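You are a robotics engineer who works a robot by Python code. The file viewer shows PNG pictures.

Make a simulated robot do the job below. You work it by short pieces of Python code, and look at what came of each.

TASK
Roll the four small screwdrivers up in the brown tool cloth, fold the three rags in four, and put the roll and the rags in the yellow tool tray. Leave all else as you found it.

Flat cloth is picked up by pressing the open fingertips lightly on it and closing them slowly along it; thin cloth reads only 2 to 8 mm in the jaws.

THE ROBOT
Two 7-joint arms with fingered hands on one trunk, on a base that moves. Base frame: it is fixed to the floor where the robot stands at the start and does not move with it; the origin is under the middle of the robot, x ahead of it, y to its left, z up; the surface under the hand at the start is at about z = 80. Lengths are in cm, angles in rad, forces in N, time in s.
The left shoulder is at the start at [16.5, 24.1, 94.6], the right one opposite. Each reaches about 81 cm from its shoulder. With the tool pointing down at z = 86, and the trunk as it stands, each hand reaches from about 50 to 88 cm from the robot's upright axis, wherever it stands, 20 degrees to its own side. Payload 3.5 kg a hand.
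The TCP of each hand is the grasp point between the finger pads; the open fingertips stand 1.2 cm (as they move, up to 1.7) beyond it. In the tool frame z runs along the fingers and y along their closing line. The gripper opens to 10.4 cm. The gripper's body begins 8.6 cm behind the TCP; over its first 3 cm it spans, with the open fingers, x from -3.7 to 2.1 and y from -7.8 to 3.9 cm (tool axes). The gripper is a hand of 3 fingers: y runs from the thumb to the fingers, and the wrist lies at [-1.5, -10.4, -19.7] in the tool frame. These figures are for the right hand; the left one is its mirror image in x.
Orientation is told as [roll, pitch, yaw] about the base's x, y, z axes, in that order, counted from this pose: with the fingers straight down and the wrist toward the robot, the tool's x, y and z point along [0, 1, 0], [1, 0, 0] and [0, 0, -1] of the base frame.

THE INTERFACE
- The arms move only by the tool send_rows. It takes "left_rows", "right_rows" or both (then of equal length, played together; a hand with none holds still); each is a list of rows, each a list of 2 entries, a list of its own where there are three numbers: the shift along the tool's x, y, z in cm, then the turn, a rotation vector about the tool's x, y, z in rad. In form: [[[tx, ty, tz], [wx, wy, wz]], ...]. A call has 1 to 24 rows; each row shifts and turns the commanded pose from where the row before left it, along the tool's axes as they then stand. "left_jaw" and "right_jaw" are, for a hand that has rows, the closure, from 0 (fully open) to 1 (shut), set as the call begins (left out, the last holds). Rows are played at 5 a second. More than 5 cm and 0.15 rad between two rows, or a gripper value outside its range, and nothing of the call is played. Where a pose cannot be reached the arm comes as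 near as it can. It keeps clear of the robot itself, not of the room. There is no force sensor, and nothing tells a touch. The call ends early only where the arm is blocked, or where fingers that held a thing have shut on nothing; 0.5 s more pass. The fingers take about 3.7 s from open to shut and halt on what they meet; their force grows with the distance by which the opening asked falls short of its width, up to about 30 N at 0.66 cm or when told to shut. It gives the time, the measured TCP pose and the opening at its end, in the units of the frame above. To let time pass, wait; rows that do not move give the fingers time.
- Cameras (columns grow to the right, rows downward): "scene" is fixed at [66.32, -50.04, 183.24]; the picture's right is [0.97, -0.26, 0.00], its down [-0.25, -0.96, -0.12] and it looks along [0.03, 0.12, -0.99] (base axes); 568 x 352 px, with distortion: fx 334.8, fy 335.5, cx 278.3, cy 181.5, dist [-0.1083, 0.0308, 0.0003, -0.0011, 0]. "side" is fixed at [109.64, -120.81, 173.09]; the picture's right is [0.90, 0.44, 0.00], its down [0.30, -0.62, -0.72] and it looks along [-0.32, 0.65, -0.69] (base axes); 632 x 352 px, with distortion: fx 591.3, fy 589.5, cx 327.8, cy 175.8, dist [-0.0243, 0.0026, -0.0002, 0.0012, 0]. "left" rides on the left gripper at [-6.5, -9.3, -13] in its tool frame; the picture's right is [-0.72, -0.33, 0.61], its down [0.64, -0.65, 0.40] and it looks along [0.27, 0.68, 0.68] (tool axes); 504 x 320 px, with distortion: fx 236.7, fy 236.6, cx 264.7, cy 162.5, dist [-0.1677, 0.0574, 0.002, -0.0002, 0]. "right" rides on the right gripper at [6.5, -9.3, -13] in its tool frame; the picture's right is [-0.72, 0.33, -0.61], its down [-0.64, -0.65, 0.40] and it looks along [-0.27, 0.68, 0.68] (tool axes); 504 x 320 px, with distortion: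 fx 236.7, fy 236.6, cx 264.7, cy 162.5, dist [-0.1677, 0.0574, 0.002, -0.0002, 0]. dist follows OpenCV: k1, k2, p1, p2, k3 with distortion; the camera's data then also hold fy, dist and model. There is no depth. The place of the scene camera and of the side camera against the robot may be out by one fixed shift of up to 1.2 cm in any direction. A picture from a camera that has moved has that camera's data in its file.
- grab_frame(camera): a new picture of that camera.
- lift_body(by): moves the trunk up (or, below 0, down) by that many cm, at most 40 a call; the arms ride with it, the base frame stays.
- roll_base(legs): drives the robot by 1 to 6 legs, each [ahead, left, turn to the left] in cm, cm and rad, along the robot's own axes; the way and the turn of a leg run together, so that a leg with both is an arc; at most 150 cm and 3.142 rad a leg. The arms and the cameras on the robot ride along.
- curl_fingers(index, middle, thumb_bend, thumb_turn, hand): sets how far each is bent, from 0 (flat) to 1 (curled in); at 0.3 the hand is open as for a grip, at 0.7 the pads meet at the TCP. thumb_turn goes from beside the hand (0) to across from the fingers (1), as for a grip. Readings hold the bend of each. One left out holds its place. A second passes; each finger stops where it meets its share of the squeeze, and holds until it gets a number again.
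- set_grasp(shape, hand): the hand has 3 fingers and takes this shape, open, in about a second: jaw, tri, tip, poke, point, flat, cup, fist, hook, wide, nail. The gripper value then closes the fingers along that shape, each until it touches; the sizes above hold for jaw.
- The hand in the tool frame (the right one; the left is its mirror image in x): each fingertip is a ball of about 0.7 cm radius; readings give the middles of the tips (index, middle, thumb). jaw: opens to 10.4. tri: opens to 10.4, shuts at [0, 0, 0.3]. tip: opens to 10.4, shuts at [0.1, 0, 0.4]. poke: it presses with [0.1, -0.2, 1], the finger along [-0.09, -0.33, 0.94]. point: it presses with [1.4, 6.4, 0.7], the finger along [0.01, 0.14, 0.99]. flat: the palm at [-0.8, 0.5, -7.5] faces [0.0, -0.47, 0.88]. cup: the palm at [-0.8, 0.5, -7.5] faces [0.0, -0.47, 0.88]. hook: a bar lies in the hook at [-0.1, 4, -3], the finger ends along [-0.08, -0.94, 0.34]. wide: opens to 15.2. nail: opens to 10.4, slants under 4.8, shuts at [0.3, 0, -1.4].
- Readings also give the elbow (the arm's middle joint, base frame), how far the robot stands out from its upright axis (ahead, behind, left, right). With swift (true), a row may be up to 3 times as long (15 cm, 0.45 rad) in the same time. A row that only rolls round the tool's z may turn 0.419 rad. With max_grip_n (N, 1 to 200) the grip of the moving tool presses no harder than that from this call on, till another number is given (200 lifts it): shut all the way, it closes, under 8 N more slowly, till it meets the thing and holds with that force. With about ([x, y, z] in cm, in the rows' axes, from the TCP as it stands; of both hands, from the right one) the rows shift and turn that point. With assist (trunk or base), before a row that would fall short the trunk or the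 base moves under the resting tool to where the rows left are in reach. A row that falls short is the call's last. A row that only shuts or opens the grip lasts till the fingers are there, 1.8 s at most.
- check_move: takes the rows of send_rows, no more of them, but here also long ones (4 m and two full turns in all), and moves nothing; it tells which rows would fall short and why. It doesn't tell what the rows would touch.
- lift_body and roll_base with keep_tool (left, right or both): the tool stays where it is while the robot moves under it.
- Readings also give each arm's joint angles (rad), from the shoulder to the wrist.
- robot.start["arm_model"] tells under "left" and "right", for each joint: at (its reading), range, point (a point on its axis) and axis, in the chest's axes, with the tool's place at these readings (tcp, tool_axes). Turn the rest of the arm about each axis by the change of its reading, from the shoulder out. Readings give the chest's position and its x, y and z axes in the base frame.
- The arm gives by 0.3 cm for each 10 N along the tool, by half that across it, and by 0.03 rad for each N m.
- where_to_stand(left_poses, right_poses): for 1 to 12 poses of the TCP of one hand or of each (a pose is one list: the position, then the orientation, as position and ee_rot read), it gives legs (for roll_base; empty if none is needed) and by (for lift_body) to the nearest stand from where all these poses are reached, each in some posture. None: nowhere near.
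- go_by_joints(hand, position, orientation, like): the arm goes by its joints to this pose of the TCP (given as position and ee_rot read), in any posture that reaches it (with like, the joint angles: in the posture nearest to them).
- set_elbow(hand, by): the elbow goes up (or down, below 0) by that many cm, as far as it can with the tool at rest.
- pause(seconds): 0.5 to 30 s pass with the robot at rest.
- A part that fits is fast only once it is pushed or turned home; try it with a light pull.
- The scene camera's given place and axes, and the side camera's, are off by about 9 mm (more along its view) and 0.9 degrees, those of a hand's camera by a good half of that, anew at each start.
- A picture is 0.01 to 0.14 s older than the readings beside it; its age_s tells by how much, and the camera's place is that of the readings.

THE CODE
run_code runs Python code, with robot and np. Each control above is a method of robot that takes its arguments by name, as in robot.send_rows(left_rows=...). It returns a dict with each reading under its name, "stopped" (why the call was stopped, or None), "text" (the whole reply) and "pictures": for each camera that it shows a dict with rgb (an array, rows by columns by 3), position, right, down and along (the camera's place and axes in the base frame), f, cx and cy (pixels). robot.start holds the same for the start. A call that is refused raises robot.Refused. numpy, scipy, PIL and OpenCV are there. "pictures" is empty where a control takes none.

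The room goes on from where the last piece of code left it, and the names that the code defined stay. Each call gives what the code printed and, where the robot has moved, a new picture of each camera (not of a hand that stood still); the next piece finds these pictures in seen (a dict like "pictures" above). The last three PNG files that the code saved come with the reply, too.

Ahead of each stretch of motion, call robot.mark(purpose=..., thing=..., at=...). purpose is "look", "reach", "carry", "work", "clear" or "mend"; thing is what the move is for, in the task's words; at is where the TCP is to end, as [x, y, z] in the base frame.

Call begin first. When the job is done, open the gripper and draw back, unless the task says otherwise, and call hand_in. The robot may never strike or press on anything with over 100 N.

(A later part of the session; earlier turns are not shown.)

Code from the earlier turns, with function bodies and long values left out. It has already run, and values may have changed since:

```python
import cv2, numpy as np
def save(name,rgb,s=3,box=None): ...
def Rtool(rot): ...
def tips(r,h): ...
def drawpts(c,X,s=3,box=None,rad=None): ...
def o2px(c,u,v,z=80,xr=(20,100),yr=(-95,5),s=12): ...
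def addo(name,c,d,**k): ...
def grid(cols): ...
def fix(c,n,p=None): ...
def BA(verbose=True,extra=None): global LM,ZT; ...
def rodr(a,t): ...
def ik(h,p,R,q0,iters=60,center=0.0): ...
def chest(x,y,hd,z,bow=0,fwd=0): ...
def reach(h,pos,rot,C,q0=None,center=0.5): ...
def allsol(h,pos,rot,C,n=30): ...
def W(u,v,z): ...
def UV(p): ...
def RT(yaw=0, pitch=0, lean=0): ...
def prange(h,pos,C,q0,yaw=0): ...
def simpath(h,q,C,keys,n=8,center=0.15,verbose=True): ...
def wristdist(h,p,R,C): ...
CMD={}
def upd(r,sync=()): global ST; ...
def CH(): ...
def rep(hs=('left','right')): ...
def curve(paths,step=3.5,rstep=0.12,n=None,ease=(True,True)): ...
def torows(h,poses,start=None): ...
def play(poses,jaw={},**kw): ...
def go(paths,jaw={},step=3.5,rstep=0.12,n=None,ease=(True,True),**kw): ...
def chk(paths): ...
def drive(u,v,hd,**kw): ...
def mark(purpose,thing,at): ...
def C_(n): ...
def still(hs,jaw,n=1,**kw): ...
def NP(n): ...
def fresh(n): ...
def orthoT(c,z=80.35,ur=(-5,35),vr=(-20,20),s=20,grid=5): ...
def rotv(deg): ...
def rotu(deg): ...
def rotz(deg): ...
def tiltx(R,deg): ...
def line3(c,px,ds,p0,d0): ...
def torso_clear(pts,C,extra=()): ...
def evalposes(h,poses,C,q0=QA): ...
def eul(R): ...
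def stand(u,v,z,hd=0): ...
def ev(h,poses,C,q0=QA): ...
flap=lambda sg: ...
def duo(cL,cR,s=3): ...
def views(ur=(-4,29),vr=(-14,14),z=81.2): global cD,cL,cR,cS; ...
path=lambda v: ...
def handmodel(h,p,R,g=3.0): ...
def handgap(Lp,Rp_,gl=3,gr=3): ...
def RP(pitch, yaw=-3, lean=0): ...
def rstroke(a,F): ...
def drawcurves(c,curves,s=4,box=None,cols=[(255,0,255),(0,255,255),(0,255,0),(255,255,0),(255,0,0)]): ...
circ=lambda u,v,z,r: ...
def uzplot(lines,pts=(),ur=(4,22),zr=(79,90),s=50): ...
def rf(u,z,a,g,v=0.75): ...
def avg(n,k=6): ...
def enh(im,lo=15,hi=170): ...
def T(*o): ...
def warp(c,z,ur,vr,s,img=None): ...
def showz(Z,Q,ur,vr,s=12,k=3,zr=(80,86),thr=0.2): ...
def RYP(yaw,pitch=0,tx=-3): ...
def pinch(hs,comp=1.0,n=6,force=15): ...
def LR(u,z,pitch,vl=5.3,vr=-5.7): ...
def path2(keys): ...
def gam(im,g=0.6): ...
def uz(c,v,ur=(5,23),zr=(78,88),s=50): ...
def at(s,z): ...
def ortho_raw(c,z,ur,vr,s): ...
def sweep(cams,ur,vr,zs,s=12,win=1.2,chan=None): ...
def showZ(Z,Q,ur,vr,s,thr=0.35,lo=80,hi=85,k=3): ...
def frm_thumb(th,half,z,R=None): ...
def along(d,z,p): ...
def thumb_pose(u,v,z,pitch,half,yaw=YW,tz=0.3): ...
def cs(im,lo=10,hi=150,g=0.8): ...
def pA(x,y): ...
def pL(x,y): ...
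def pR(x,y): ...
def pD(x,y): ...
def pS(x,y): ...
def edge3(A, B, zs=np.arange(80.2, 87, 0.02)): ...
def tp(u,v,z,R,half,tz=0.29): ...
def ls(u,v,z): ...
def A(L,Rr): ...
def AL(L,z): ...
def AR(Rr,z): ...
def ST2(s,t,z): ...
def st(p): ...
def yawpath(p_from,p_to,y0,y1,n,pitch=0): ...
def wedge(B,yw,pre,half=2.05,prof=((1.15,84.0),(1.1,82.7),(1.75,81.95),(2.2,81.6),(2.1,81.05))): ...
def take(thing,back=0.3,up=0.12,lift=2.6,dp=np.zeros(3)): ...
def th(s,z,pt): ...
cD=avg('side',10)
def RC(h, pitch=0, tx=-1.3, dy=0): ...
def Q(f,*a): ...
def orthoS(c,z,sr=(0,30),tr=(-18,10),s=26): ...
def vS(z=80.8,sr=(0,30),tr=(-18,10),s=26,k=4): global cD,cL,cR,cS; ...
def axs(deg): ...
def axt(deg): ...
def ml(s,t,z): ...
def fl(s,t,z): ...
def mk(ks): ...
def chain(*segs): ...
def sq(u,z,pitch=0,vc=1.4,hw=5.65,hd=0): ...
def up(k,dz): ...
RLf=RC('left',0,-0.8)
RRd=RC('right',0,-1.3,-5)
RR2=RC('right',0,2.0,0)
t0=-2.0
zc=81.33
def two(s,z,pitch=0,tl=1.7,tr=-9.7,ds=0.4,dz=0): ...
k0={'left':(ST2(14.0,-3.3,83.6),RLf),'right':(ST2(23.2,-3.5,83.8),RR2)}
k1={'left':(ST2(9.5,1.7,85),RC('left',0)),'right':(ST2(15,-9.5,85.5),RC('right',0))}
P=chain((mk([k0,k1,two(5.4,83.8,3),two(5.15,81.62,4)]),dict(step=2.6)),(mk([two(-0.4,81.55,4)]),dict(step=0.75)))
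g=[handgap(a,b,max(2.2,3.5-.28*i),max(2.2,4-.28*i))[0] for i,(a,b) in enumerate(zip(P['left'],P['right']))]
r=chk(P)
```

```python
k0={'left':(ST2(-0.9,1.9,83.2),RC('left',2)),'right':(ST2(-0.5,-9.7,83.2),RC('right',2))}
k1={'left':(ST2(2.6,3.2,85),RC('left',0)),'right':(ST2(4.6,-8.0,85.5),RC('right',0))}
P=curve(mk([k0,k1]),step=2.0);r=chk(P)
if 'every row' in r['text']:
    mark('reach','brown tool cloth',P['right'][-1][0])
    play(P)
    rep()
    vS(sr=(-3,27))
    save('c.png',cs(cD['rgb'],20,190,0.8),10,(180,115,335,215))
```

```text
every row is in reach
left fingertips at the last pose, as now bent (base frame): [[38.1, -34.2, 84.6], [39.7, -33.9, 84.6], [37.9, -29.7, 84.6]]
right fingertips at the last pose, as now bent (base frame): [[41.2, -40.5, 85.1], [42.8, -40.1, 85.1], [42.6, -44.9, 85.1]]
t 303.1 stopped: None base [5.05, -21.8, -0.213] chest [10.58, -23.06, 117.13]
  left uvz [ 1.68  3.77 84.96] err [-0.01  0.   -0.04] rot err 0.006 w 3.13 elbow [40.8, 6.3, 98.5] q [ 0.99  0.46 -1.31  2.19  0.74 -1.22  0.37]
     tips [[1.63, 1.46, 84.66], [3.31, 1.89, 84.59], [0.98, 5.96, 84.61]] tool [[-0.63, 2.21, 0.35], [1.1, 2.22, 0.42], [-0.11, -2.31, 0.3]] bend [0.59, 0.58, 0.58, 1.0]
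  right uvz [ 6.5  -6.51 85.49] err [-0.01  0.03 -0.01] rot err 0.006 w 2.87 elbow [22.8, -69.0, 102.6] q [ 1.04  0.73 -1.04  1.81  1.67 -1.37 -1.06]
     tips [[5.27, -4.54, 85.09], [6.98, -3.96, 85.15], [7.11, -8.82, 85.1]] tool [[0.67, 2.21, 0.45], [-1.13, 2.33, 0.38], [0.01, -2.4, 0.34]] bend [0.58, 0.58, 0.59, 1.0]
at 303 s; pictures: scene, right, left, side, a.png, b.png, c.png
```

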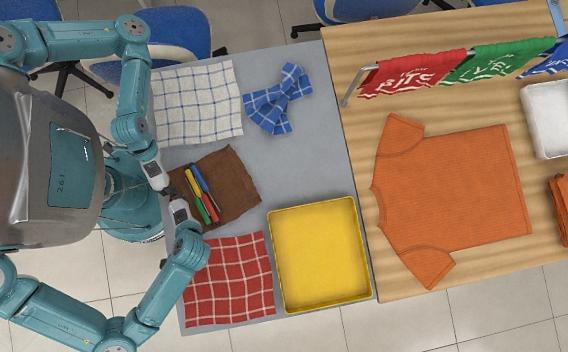

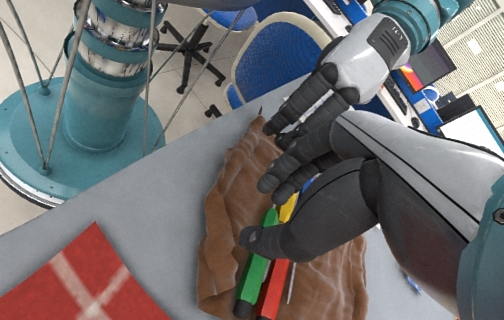

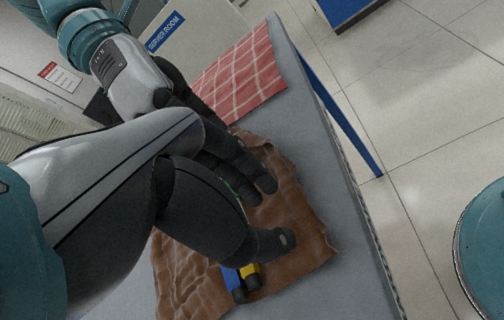

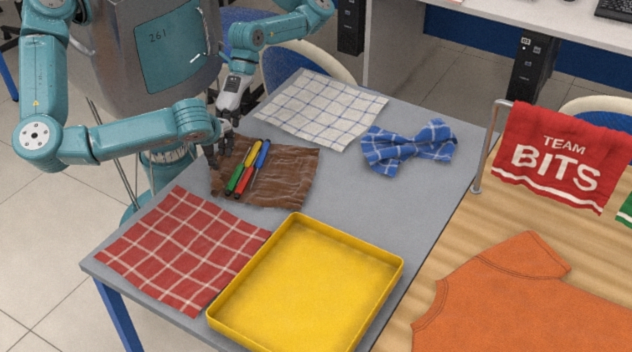

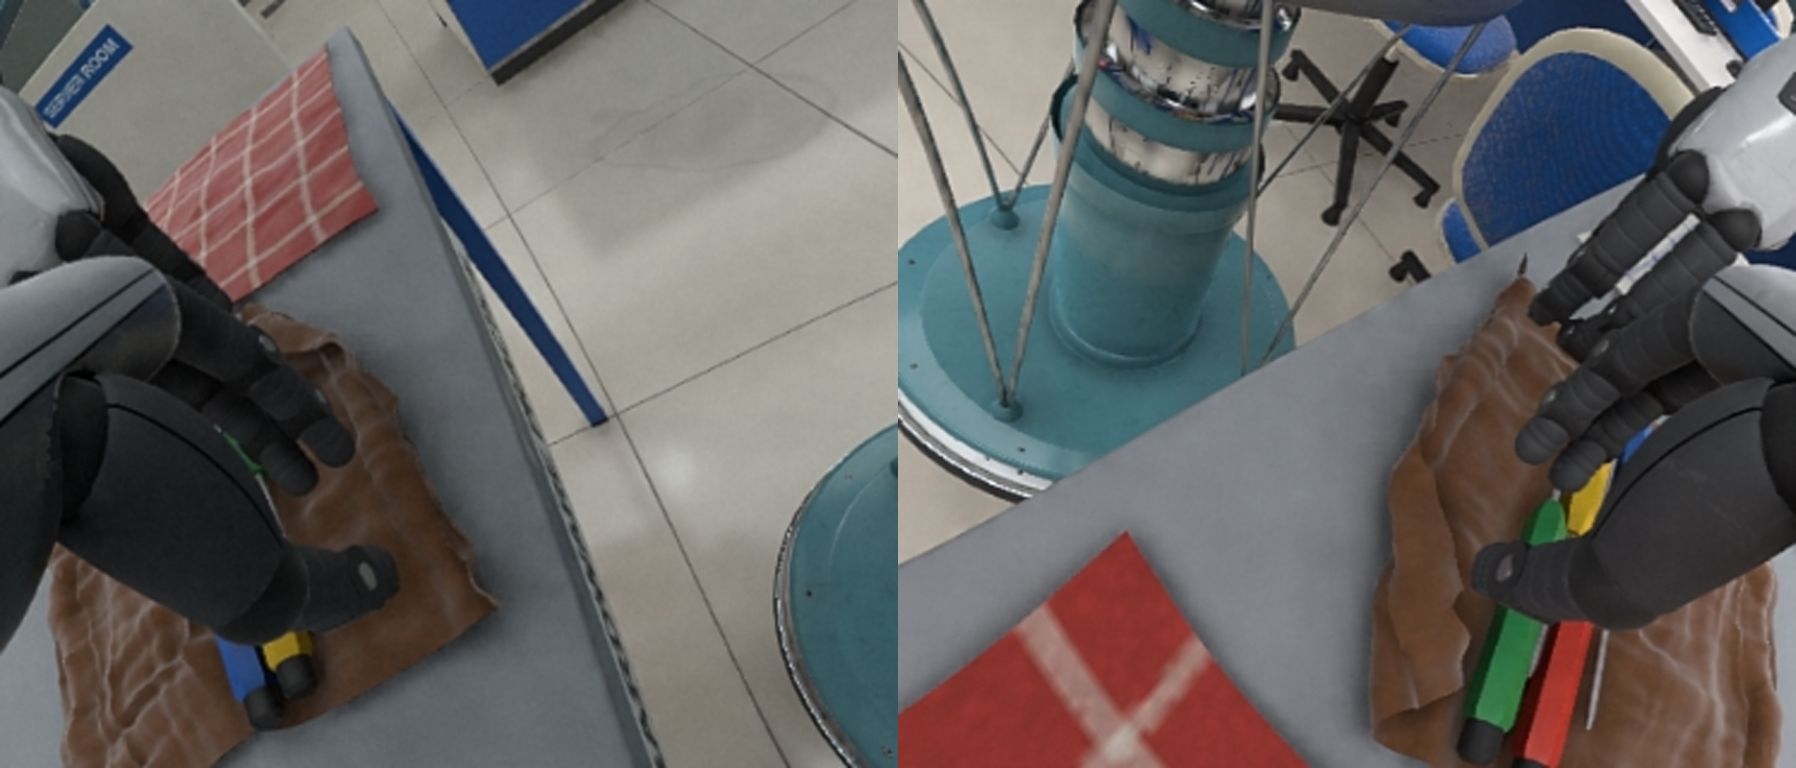

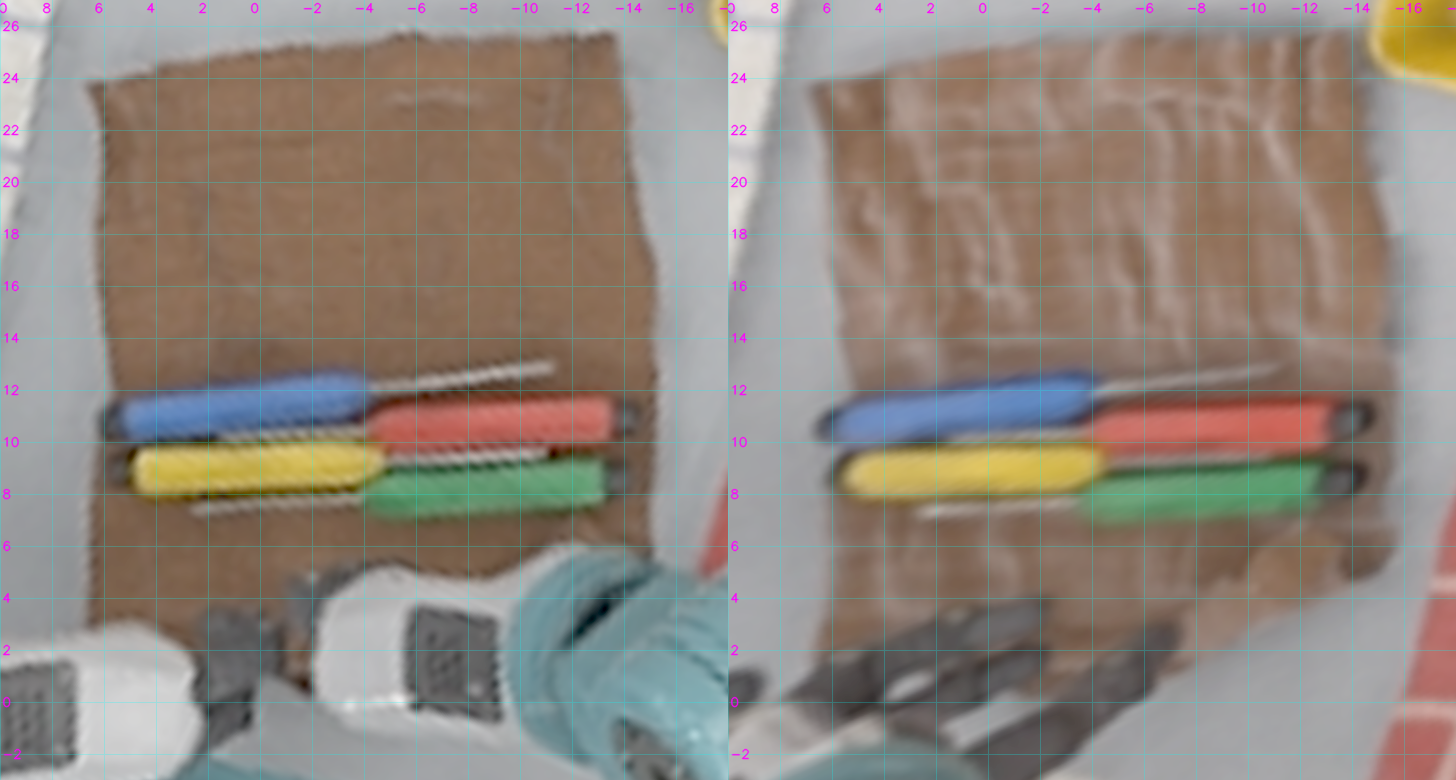

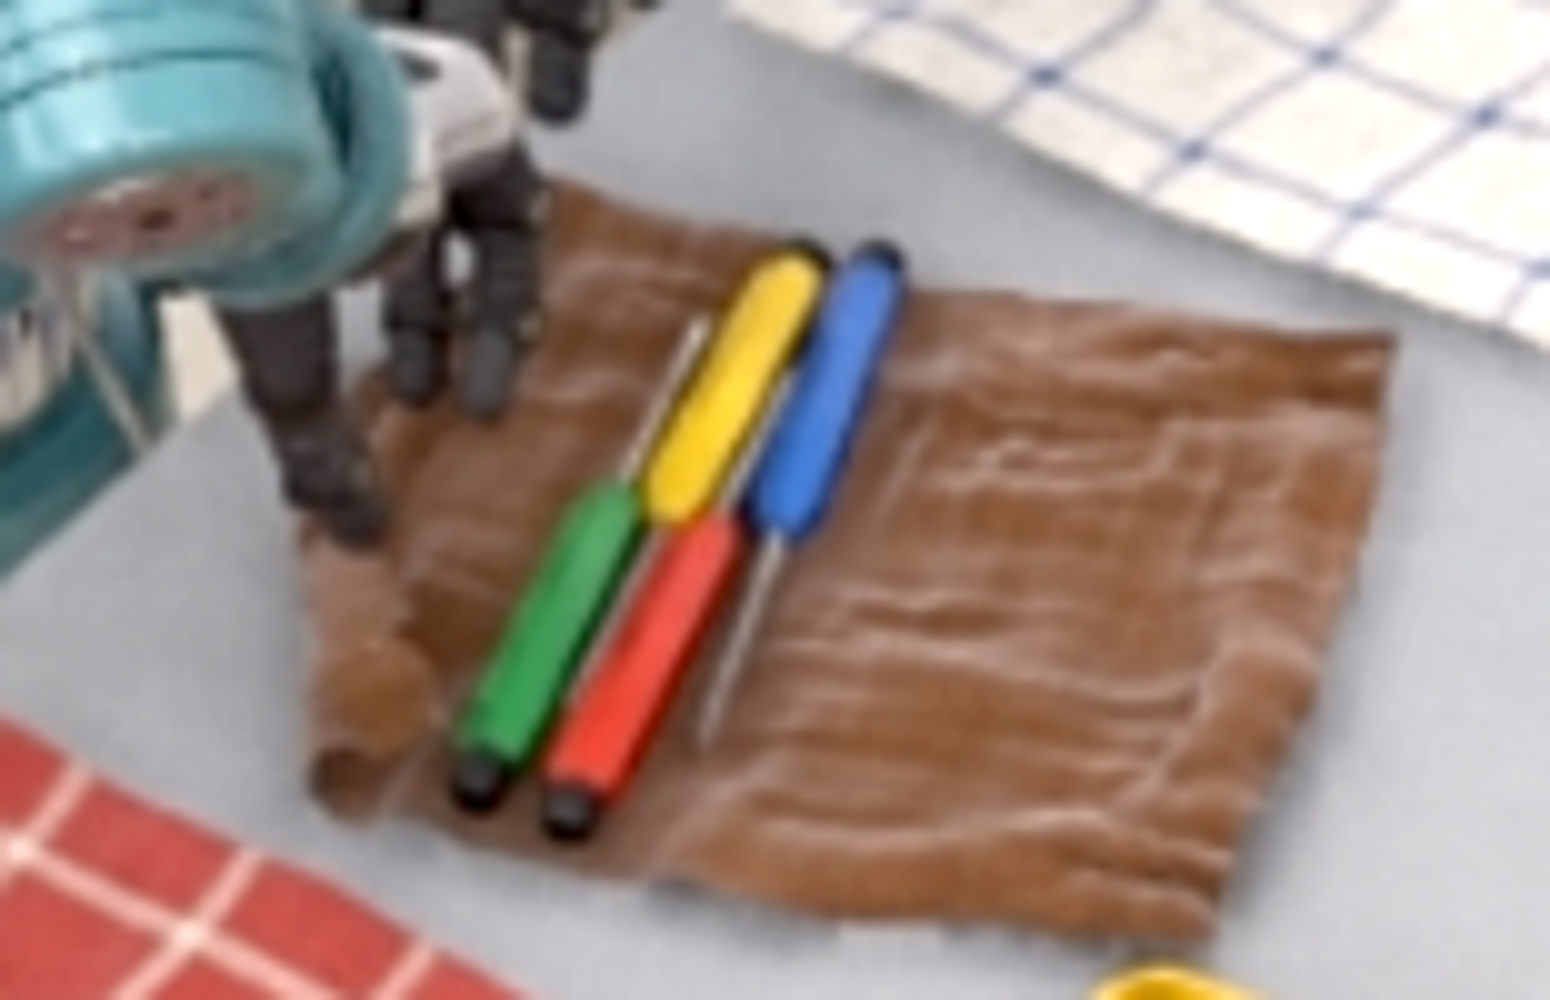

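```python
RPl=RC('right',2,13);hf=3.9;ix=np.array([0.62,hf,0.38])
def ri(s,t,z,R=RPl): return (ST2(s,t,z)-R@ix,R)
k=ri(3.7,-7.2,81.1)
for nm,b in (('idx',ix),('mid',[-1.1,hf,.4]),('th',[0,-hf,.3])): print(nm,st(k[0]+RPl@np.array(b)).round(2))
RLp=RC('left',0,-1.3)
A1={'left':[(ST2(2.6,2.9,83.2),RLp),(ST2(2.1,2.6,81.1),RLp)],'right':[ri(3.9,-7.0,83.6),ri(3.8,-7.2,81.12)]}
P=curve(A1,step=1.0)
g=[handgap(a,b,2.3,min(3.9,2.2+.28*i))[0] for i,(a,b) in enumerate(zip(P['left'],P['right']))];print(g);r=chk(P)
if 'every row' in r['text'] and min(g)>0.3:
    mark('mend','brown tool cloth',ri(1.2,-14,81.1)[0])
    play(P,{'right':0.38})
    P=curve({'right':[ri(3.3,-10,81.08),ri(2.2,-12.8,81.05),ri(1.2,-14,81.05)]},step=1.0);r=chk(P)
    if 'every row' in r['text']: play(P)
    rep()
    vS(sr=(-3,27))
    save('c.png',cs(cD['rgb'],20,190,0.8),10,(180,115,335,215))
```

```text
idx [ 3.7 -7.2 81.1]
mid [ 5.42 -7.2  81.02]
th [  4.38 -14.78  82.91]
[2.3, 2.6, 2.8, 2.9, 2.7, 2.5, 2.2, 2.2]
every row is in reach
left fingertips at the last pose, as now bent (base frame): [[37.7, -34.9, 80.7], [39.3, -34.6, 80.7], [37.5, -30.3, 80.7]]
right fingertips at the last pose, as now bent (base frame): [[41.5, -43.5, 81.5], [43.2, -43.2, 81.4], [42.9, -47.8, 82.6]]
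every row is in reach
right fingertips at the last pose, as now bent (base frame): [[39.8, -49.1, 80.9], [41.5, -48.8, 81.0], [41.8, -56.5, 82.9]]
t 307.6 stopped: None base [5.17, -21.85, -0.211] chest [10.58, -23.09, 117.05]
  left uvz [ 1.32  2.92 81.28] err [-0.05 -0.13  0.18] rot err 0.003 w 2.96 elbow [39.6, 5.9, 96.8] q [ 0.93  0.44 -1.35  2.11  0.66 -1.14  0.35]
     tips [[1.28, 0.62, 80.98], [2.96, 1.05, 80.91], [0.66, 5.05, 80.93]] tool [[-0.63, 2.21, 0.35], [1.1, 2.22, 0.42], [-0.09, -2.24, 0.3]] bend [0.58, 0.58, 0.59, 1.0]
  right uvz [  6.3  -16.59  82.23] err [-0.08  0.05 -0.05] rot err 0.003 w 6.53 elbow [20.0, -71.9, 104.7] q [ 1.07  0.88 -1.13  1.81  1.55 -1.43 -1.15]
     tips [[4.78, -13.4, 80.88], [6.33, -12.65, 80.9], [7.34, -20.47, 82.88]] tool [[0.59, 3.69, 0.55], [-1.1, 3.99, 0.41], [0.03, -4.06, 0.27]] bend [0.47, 0.45, 0.43, 0.99]
at 308 s; pictures: scene, right, left, side, a.png, b.png, c.png
```

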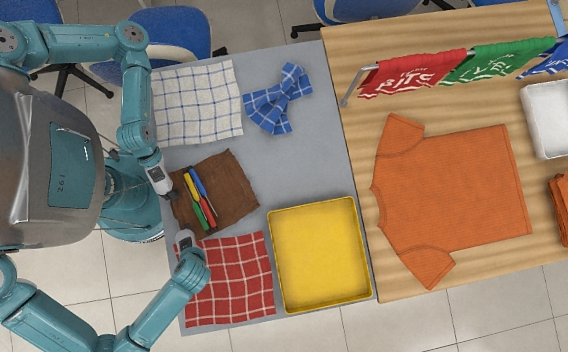

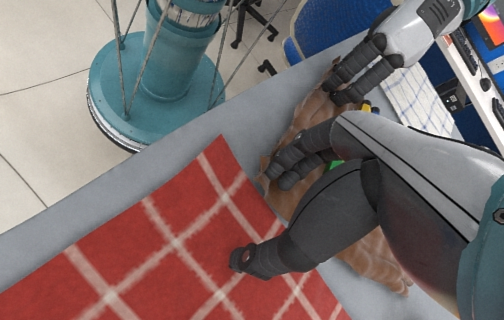

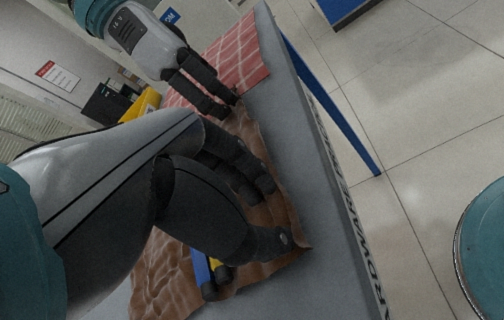

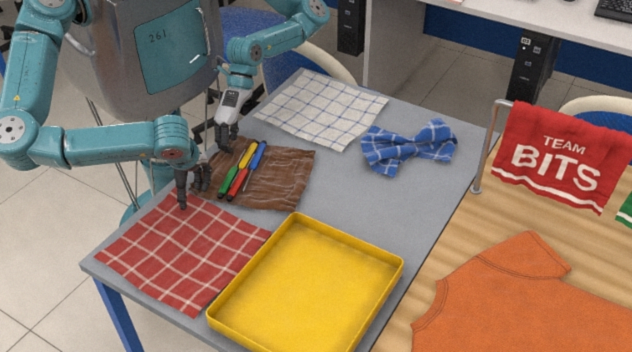

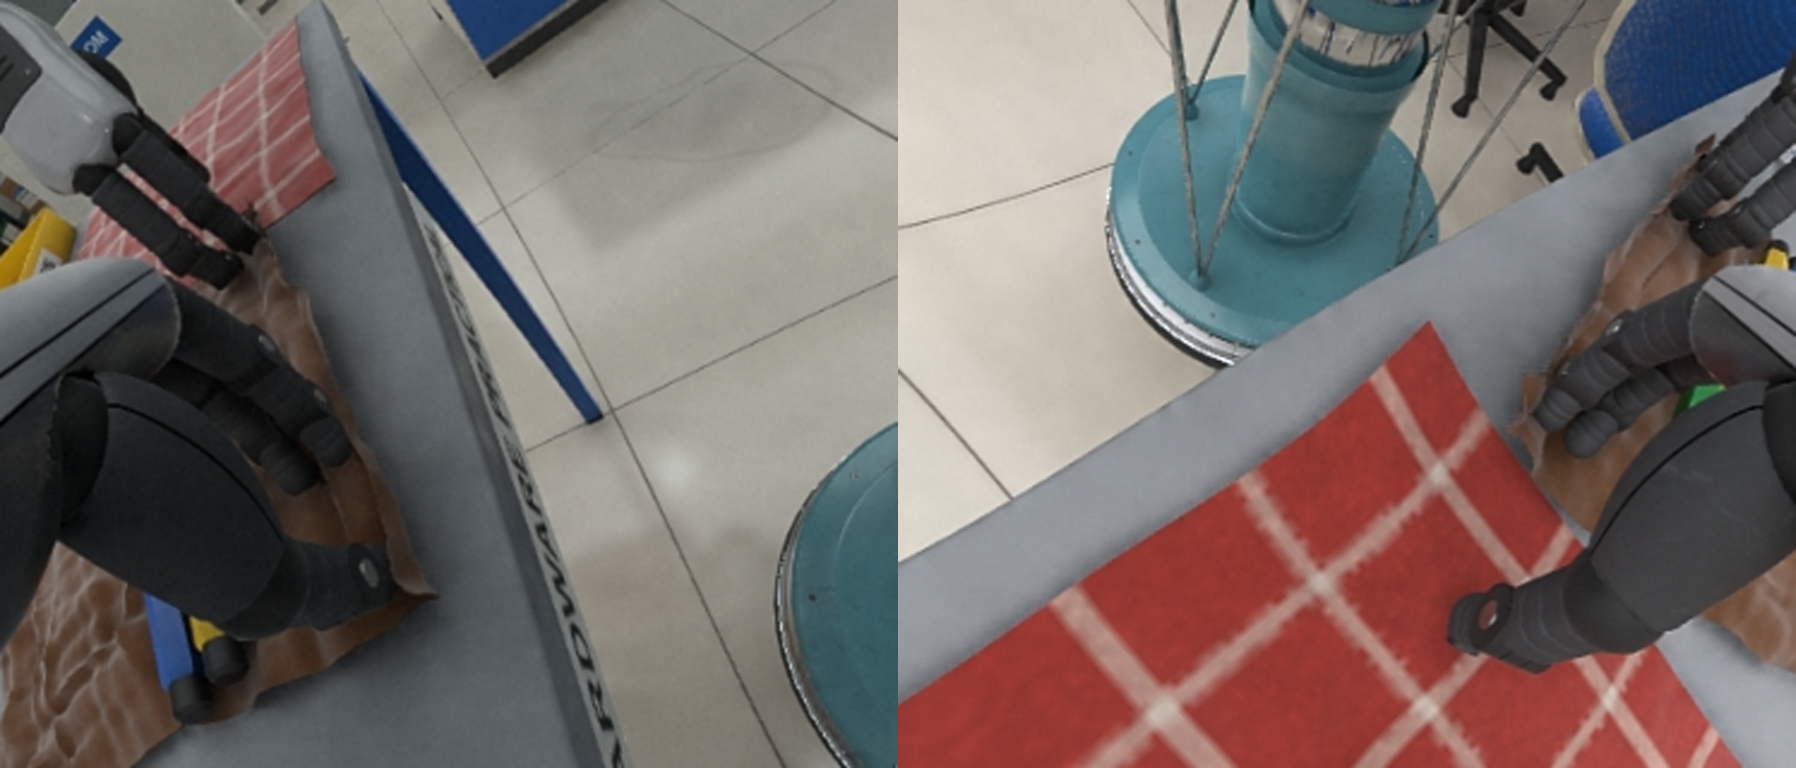

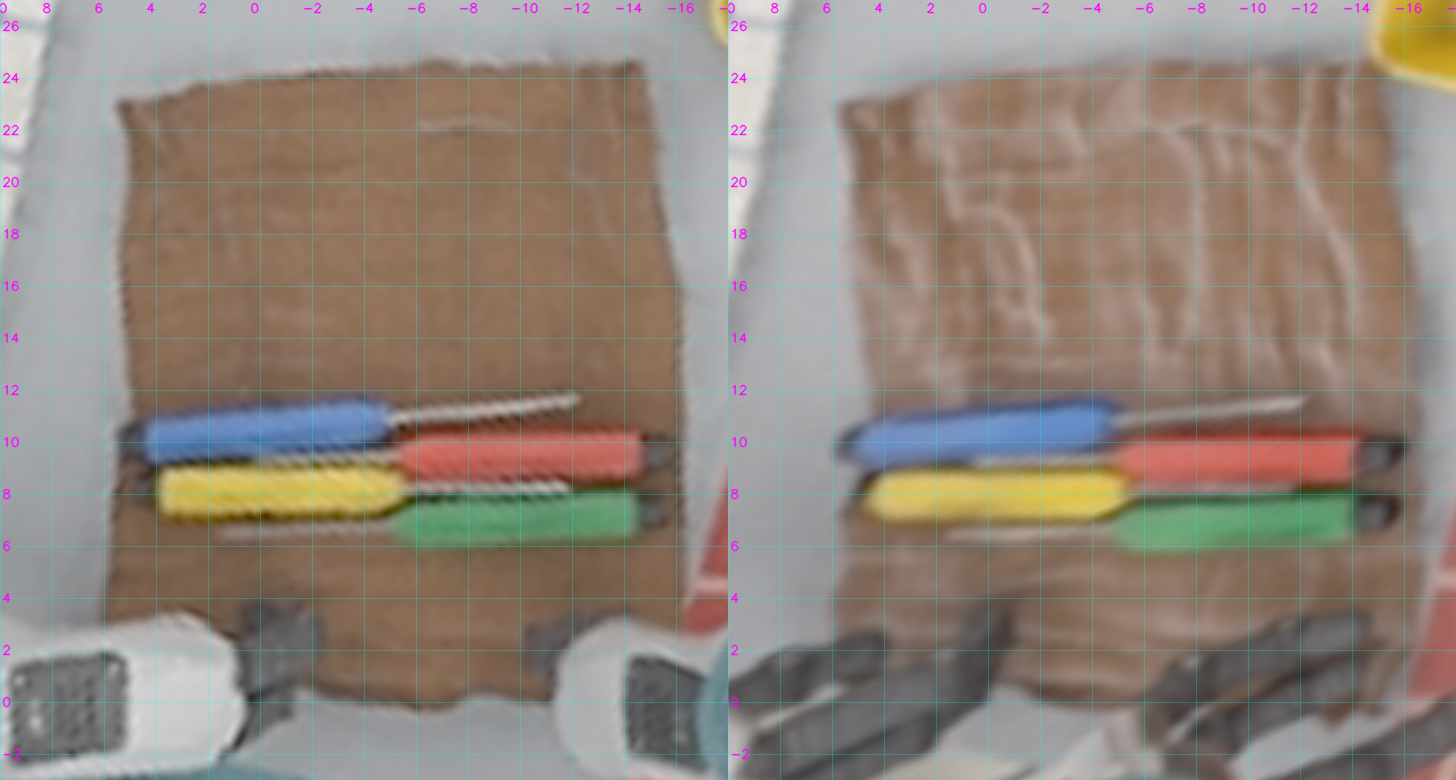

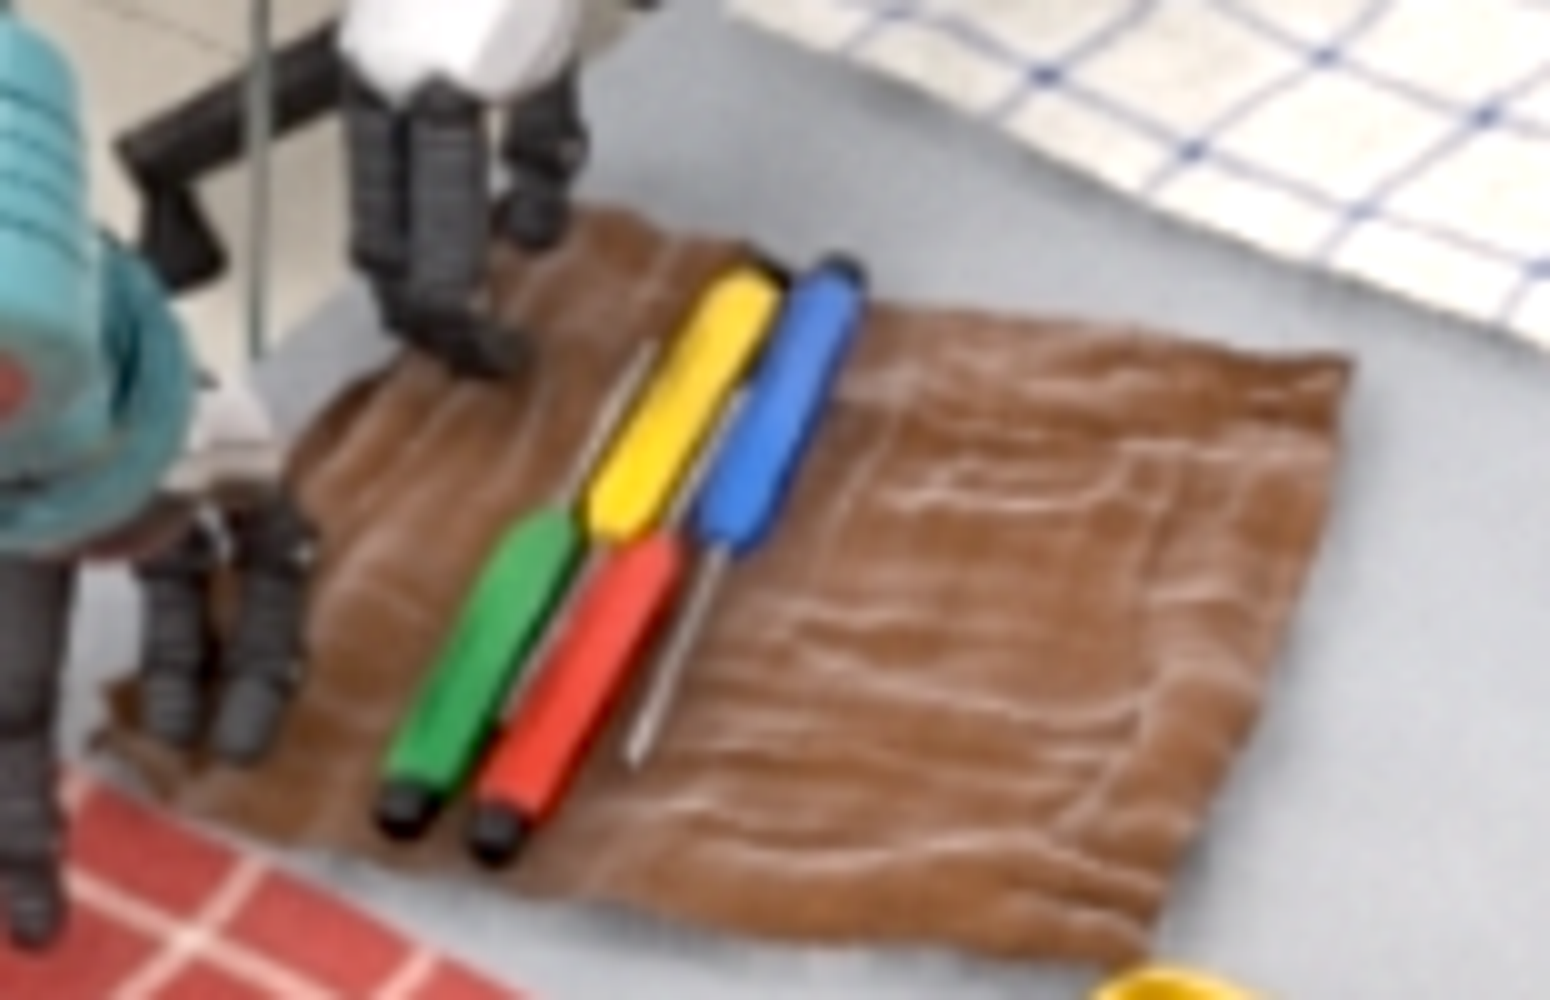

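```python
RRp=RC('right',0,-1.3)
P=curve({'right':[ri(1.3,-13.6,82.4,RC('right',1,9)),(ST2(2.0,-12.0,83.0),RRp),(ST2(2.0,-11.2,82.2),RRp),(ST2(2.0,-11.1,81.02),RRp)]},step=1.5);print(len(P['right']));r=chk(P)
if 'every row' in r['text']:
    mark('reach','brown tool cloth',P['right'][-1][0])
    play(P,{'right':0.71})
    go({'left':[(ST2(2.1,2.6,81.0),RLp)]},n=1)
    rep()
    mark('work','brown tool cloth',ST2(8.4,-11.1,84))
    pinch(['left','right'],0,6,12)
    rep()
    vS(sr=(-3,27))
    save('c.png',cs(cD['rgb'],20,190,0.8),10,(180,115,335,215))
```

```text
8
every row is in reach
right fingertips at the last pose, as now bent (base frame): [[38.9, -42.4, 80.7], [40.5, -42.0, 80.7], [40.8, -50.1, 80.6]]
t 310.6 stopped: None base [5.17, -21.84, -0.211] chest [10.51, -23.05, 117.06]
  left uvz [ 1.22  3.   81.27] err [-0.14 -0.04  0.27] rot err 0.004 w 3.1 elbow [39.6, 6.0, 96.8] q [ 0.93  0.44 -1.35  2.11  0.66 -1.15  0.35]
     tips [[1.19, 0.7, 80.97], [2.86, 1.13, 80.89], [0.64, 5.17, 80.96]] tool [[-0.63, 2.21, 0.35], [1.1, 2.22, 0.42], [0.0, -2.25, 0.26]] bend [0.58, 0.58, 0.58, 1.0]
  right uvz [  4.79 -10.12  81.37] err [-0.01  0.09  0.35] rot err 0.007 w 2.81 elbow [19.4, -70.8, 102.3] q [ 0.95  0.84 -1.07  1.81  1.68 -1.29 -1.2 ]
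     tips [[3.57, -8.15, 80.99], [5.31, -7.74, 81.02], [5.39, -12.34, 80.89]] tool [[0.68, 2.21, 0.42], [-1.11, 2.16, 0.4], [-0.01, -2.31, 0.43]] bend [0.58, 0.59, 0.6, 1.0]
t 313.7 stopped: None base [5.17, -21.84, -0.211] chest [10.51, -23.05, 117.06]
  left uvz [ 1.2  3.  81.3] err [-0.16 -0.04  0.3 ] rot err 0.005 w 0.0 elbow [39.5, 6.0, 96.8] q [ 0.93  0.45 -1.35  2.12  0.66 -1.14  0.35]
     tips [[0.77, 2.63, 80.89], [2.2, 3.29, 80.89], [1.27, 3.57, 80.93]] tool [[-0.51, 0.24, 0.42], [1.04, -0.03, 0.41], [0.21, -0.54, 0.36]] bend [0.71, 0.72, 0.7, 1.0]
  right uvz [  4.73 -10.08  81.32] err [-0.06  0.13  0.3 ] rot err 0.007 w 0.0 elbow [19.4, -70.8, 102.3] q [ 0.95  0.84 -1.07  1.81  1.68 -1.28 -1.21]
     tips [[4.37, -9.85, 80.96], [5.99, -9.81, 80.96], [5.13, -10.35, 80.88]] tool [[0.29, 0.31, 0.37], [-1.28, -0.06, 0.37], [-0.31, -0.37, 0.43]] bend [0.7, 0.72, 0.7, 1.0]
at 314 s; pictures: scene, right, left, side, a.png, b.png, c.png
```

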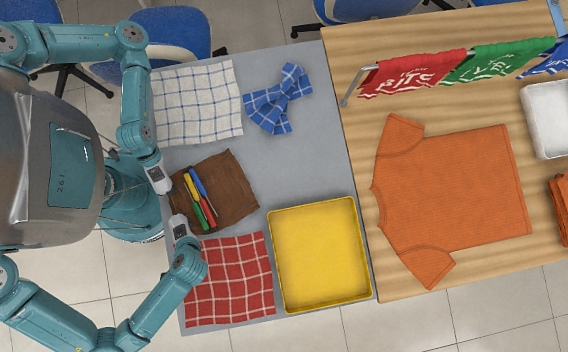

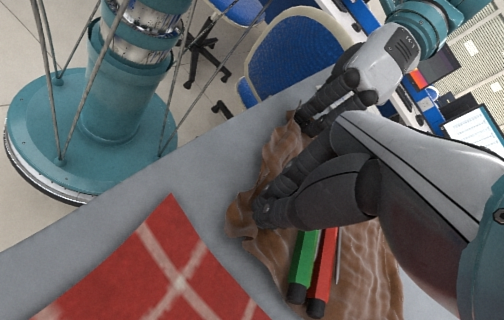

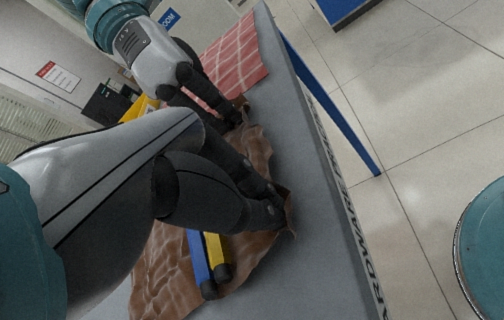

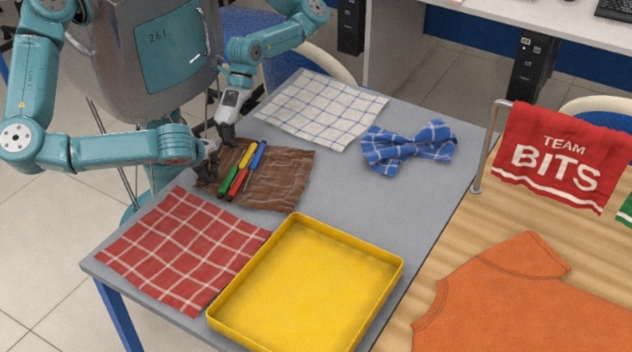

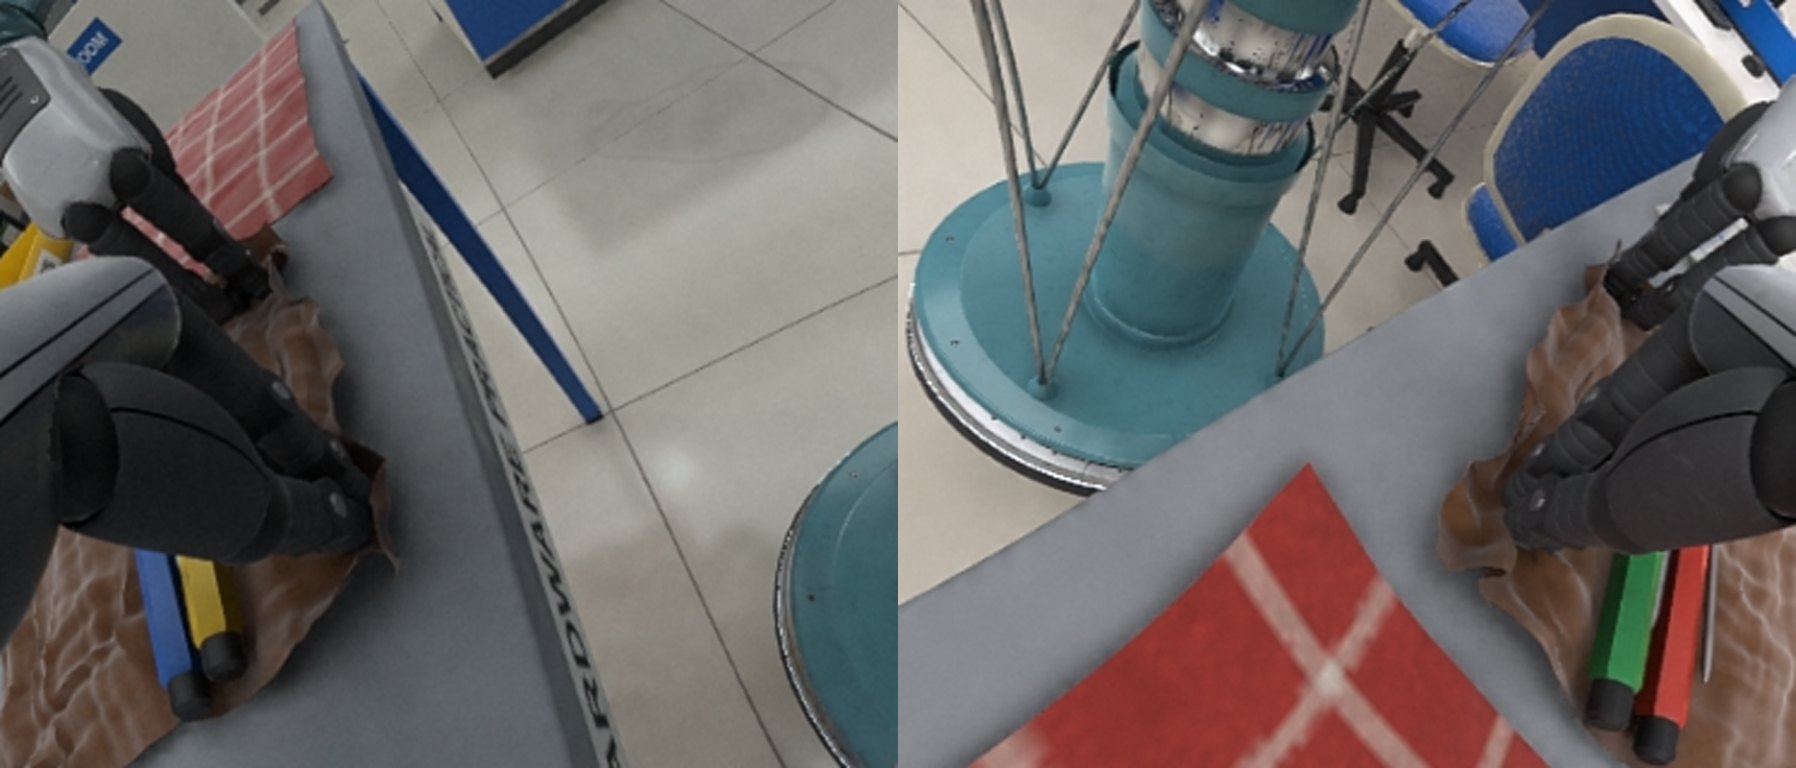

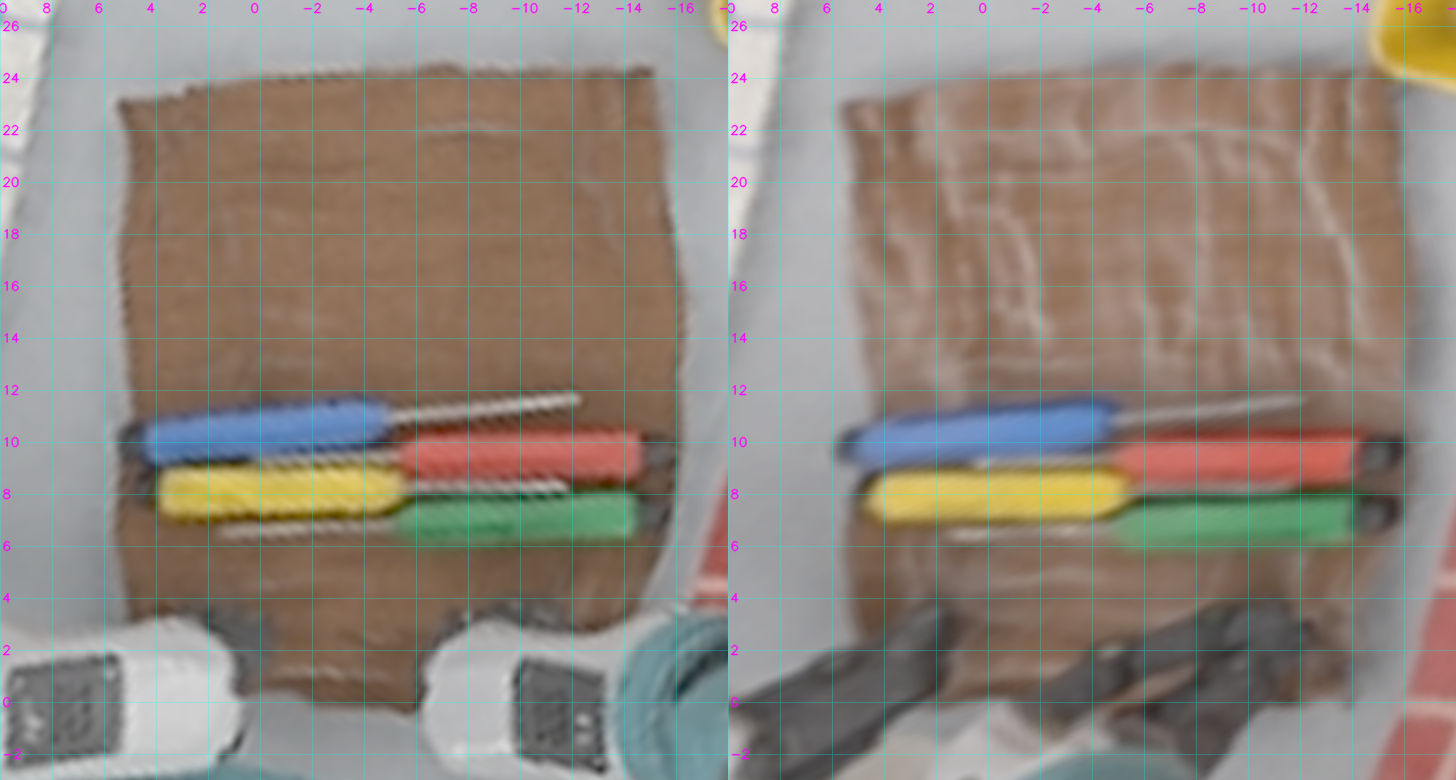

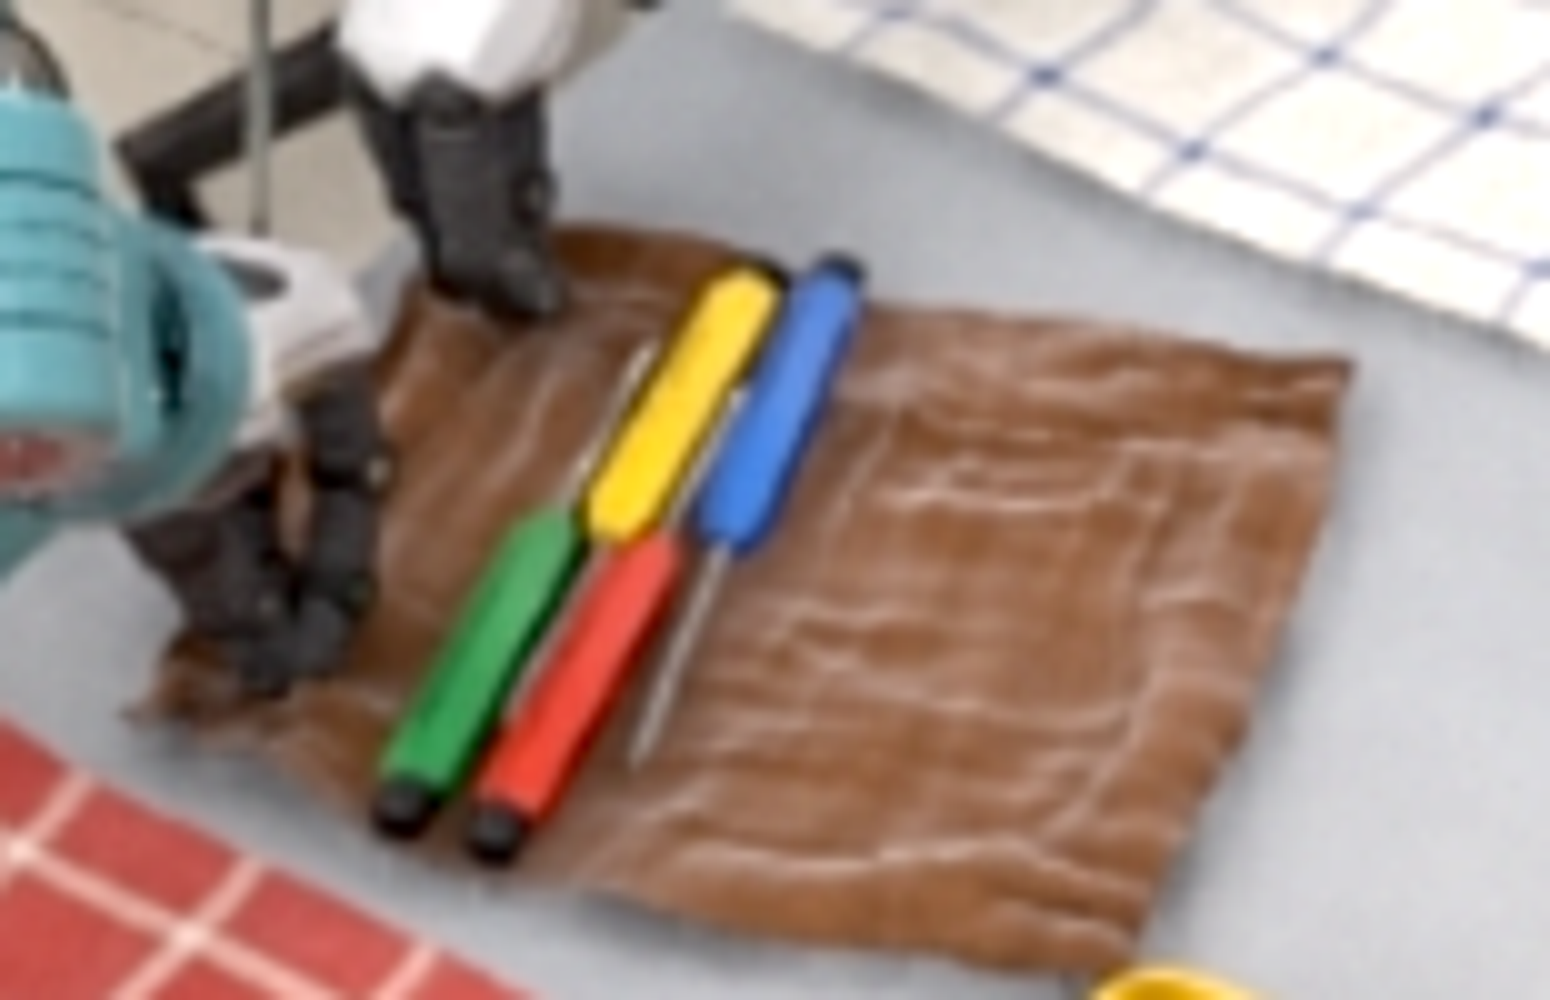

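```python
def two(s,z,pitch=0,tl=2.5,tr=-11.0,ds=0.15,dz=0):
    return {'left':(ST2(s,tl,z),RC('left',pitch)),'right':(ST2(s+ds,tr,z+dz),RC('right',pitch))}
K=[two(2.5,82.4,8),two(3.8,83.7,20),two(5.8,84.5,33),two(7.8,84.3,42)]
P=curve(mk(K),step=1.0,rstep=0.1);print(len(P['left']));r=chk(P)
if 'every row' in r['text']:
    mark('work','brown tool cloth',K[-1]['right'][0])
    play(P)
    rep()
    vS(sr=(-3,27))
    save('c.png',cs(cD['rgb'],20,190,0.8),10,(180,105,335,215))
```

```text
10
every row is in reach
left fingertips at the last pose, as now bent (base frame): [[42.9, -32.0, 84.3], [44.1, -31.6, 83.2], [43.3, -31.2, 83.8]]
right fingertips at the last pose, as now bent (base frame): [[45.4, -44.7, 84.2], [46.6, -45.0, 83.2], [46.0, -45.4, 83.8]]
t 316.2 stopped: None base [5.17, -21.84, -0.211] chest [10.6, -23.09, 117.01]
  left uvz [ 6.81  4.41 84.25] err [-0.08 -0.02 -0.05] rot err 0.004 w 0.0 elbow [40.9, 5.2, 98.1] q [ 0.98  0.42 -1.08  1.5   1.73 -1.15 -0.2 ]
     tips [[6.2, 4.12, 84.39], [7.44, 4.29, 83.23], [6.55, 5.05, 83.86]] tool [[-0.59, 0.11, 0.34], [1.11, 0.27, 0.38], [0.2, -0.7, 0.33]] bend [0.7, 0.71, 0.7, 1.0]
  right uvz [10.45 -8.53 84.36] err [-0.08  0.05  0.06] rot err 0.003 w 0.0 elbow [34.8, -53.9, 105.6] q [ 1.32  0.13 -1.25  0.47  1.86 -1.98 -1.29]
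     tips [[9.65, -8.34, 84.48], [11.0, -8.05, 83.4], [10.43, -9.02, 84.02]] tool [[0.61, 0.38, 0.4], [-1.13, 0.31, 0.28], [-0.12, -0.48, 0.34]] bend [0.7, 0.71, 0.7, 1.0]
at 317 s; pictures: scene, right, left, side, a.png, b.png, c.png
```

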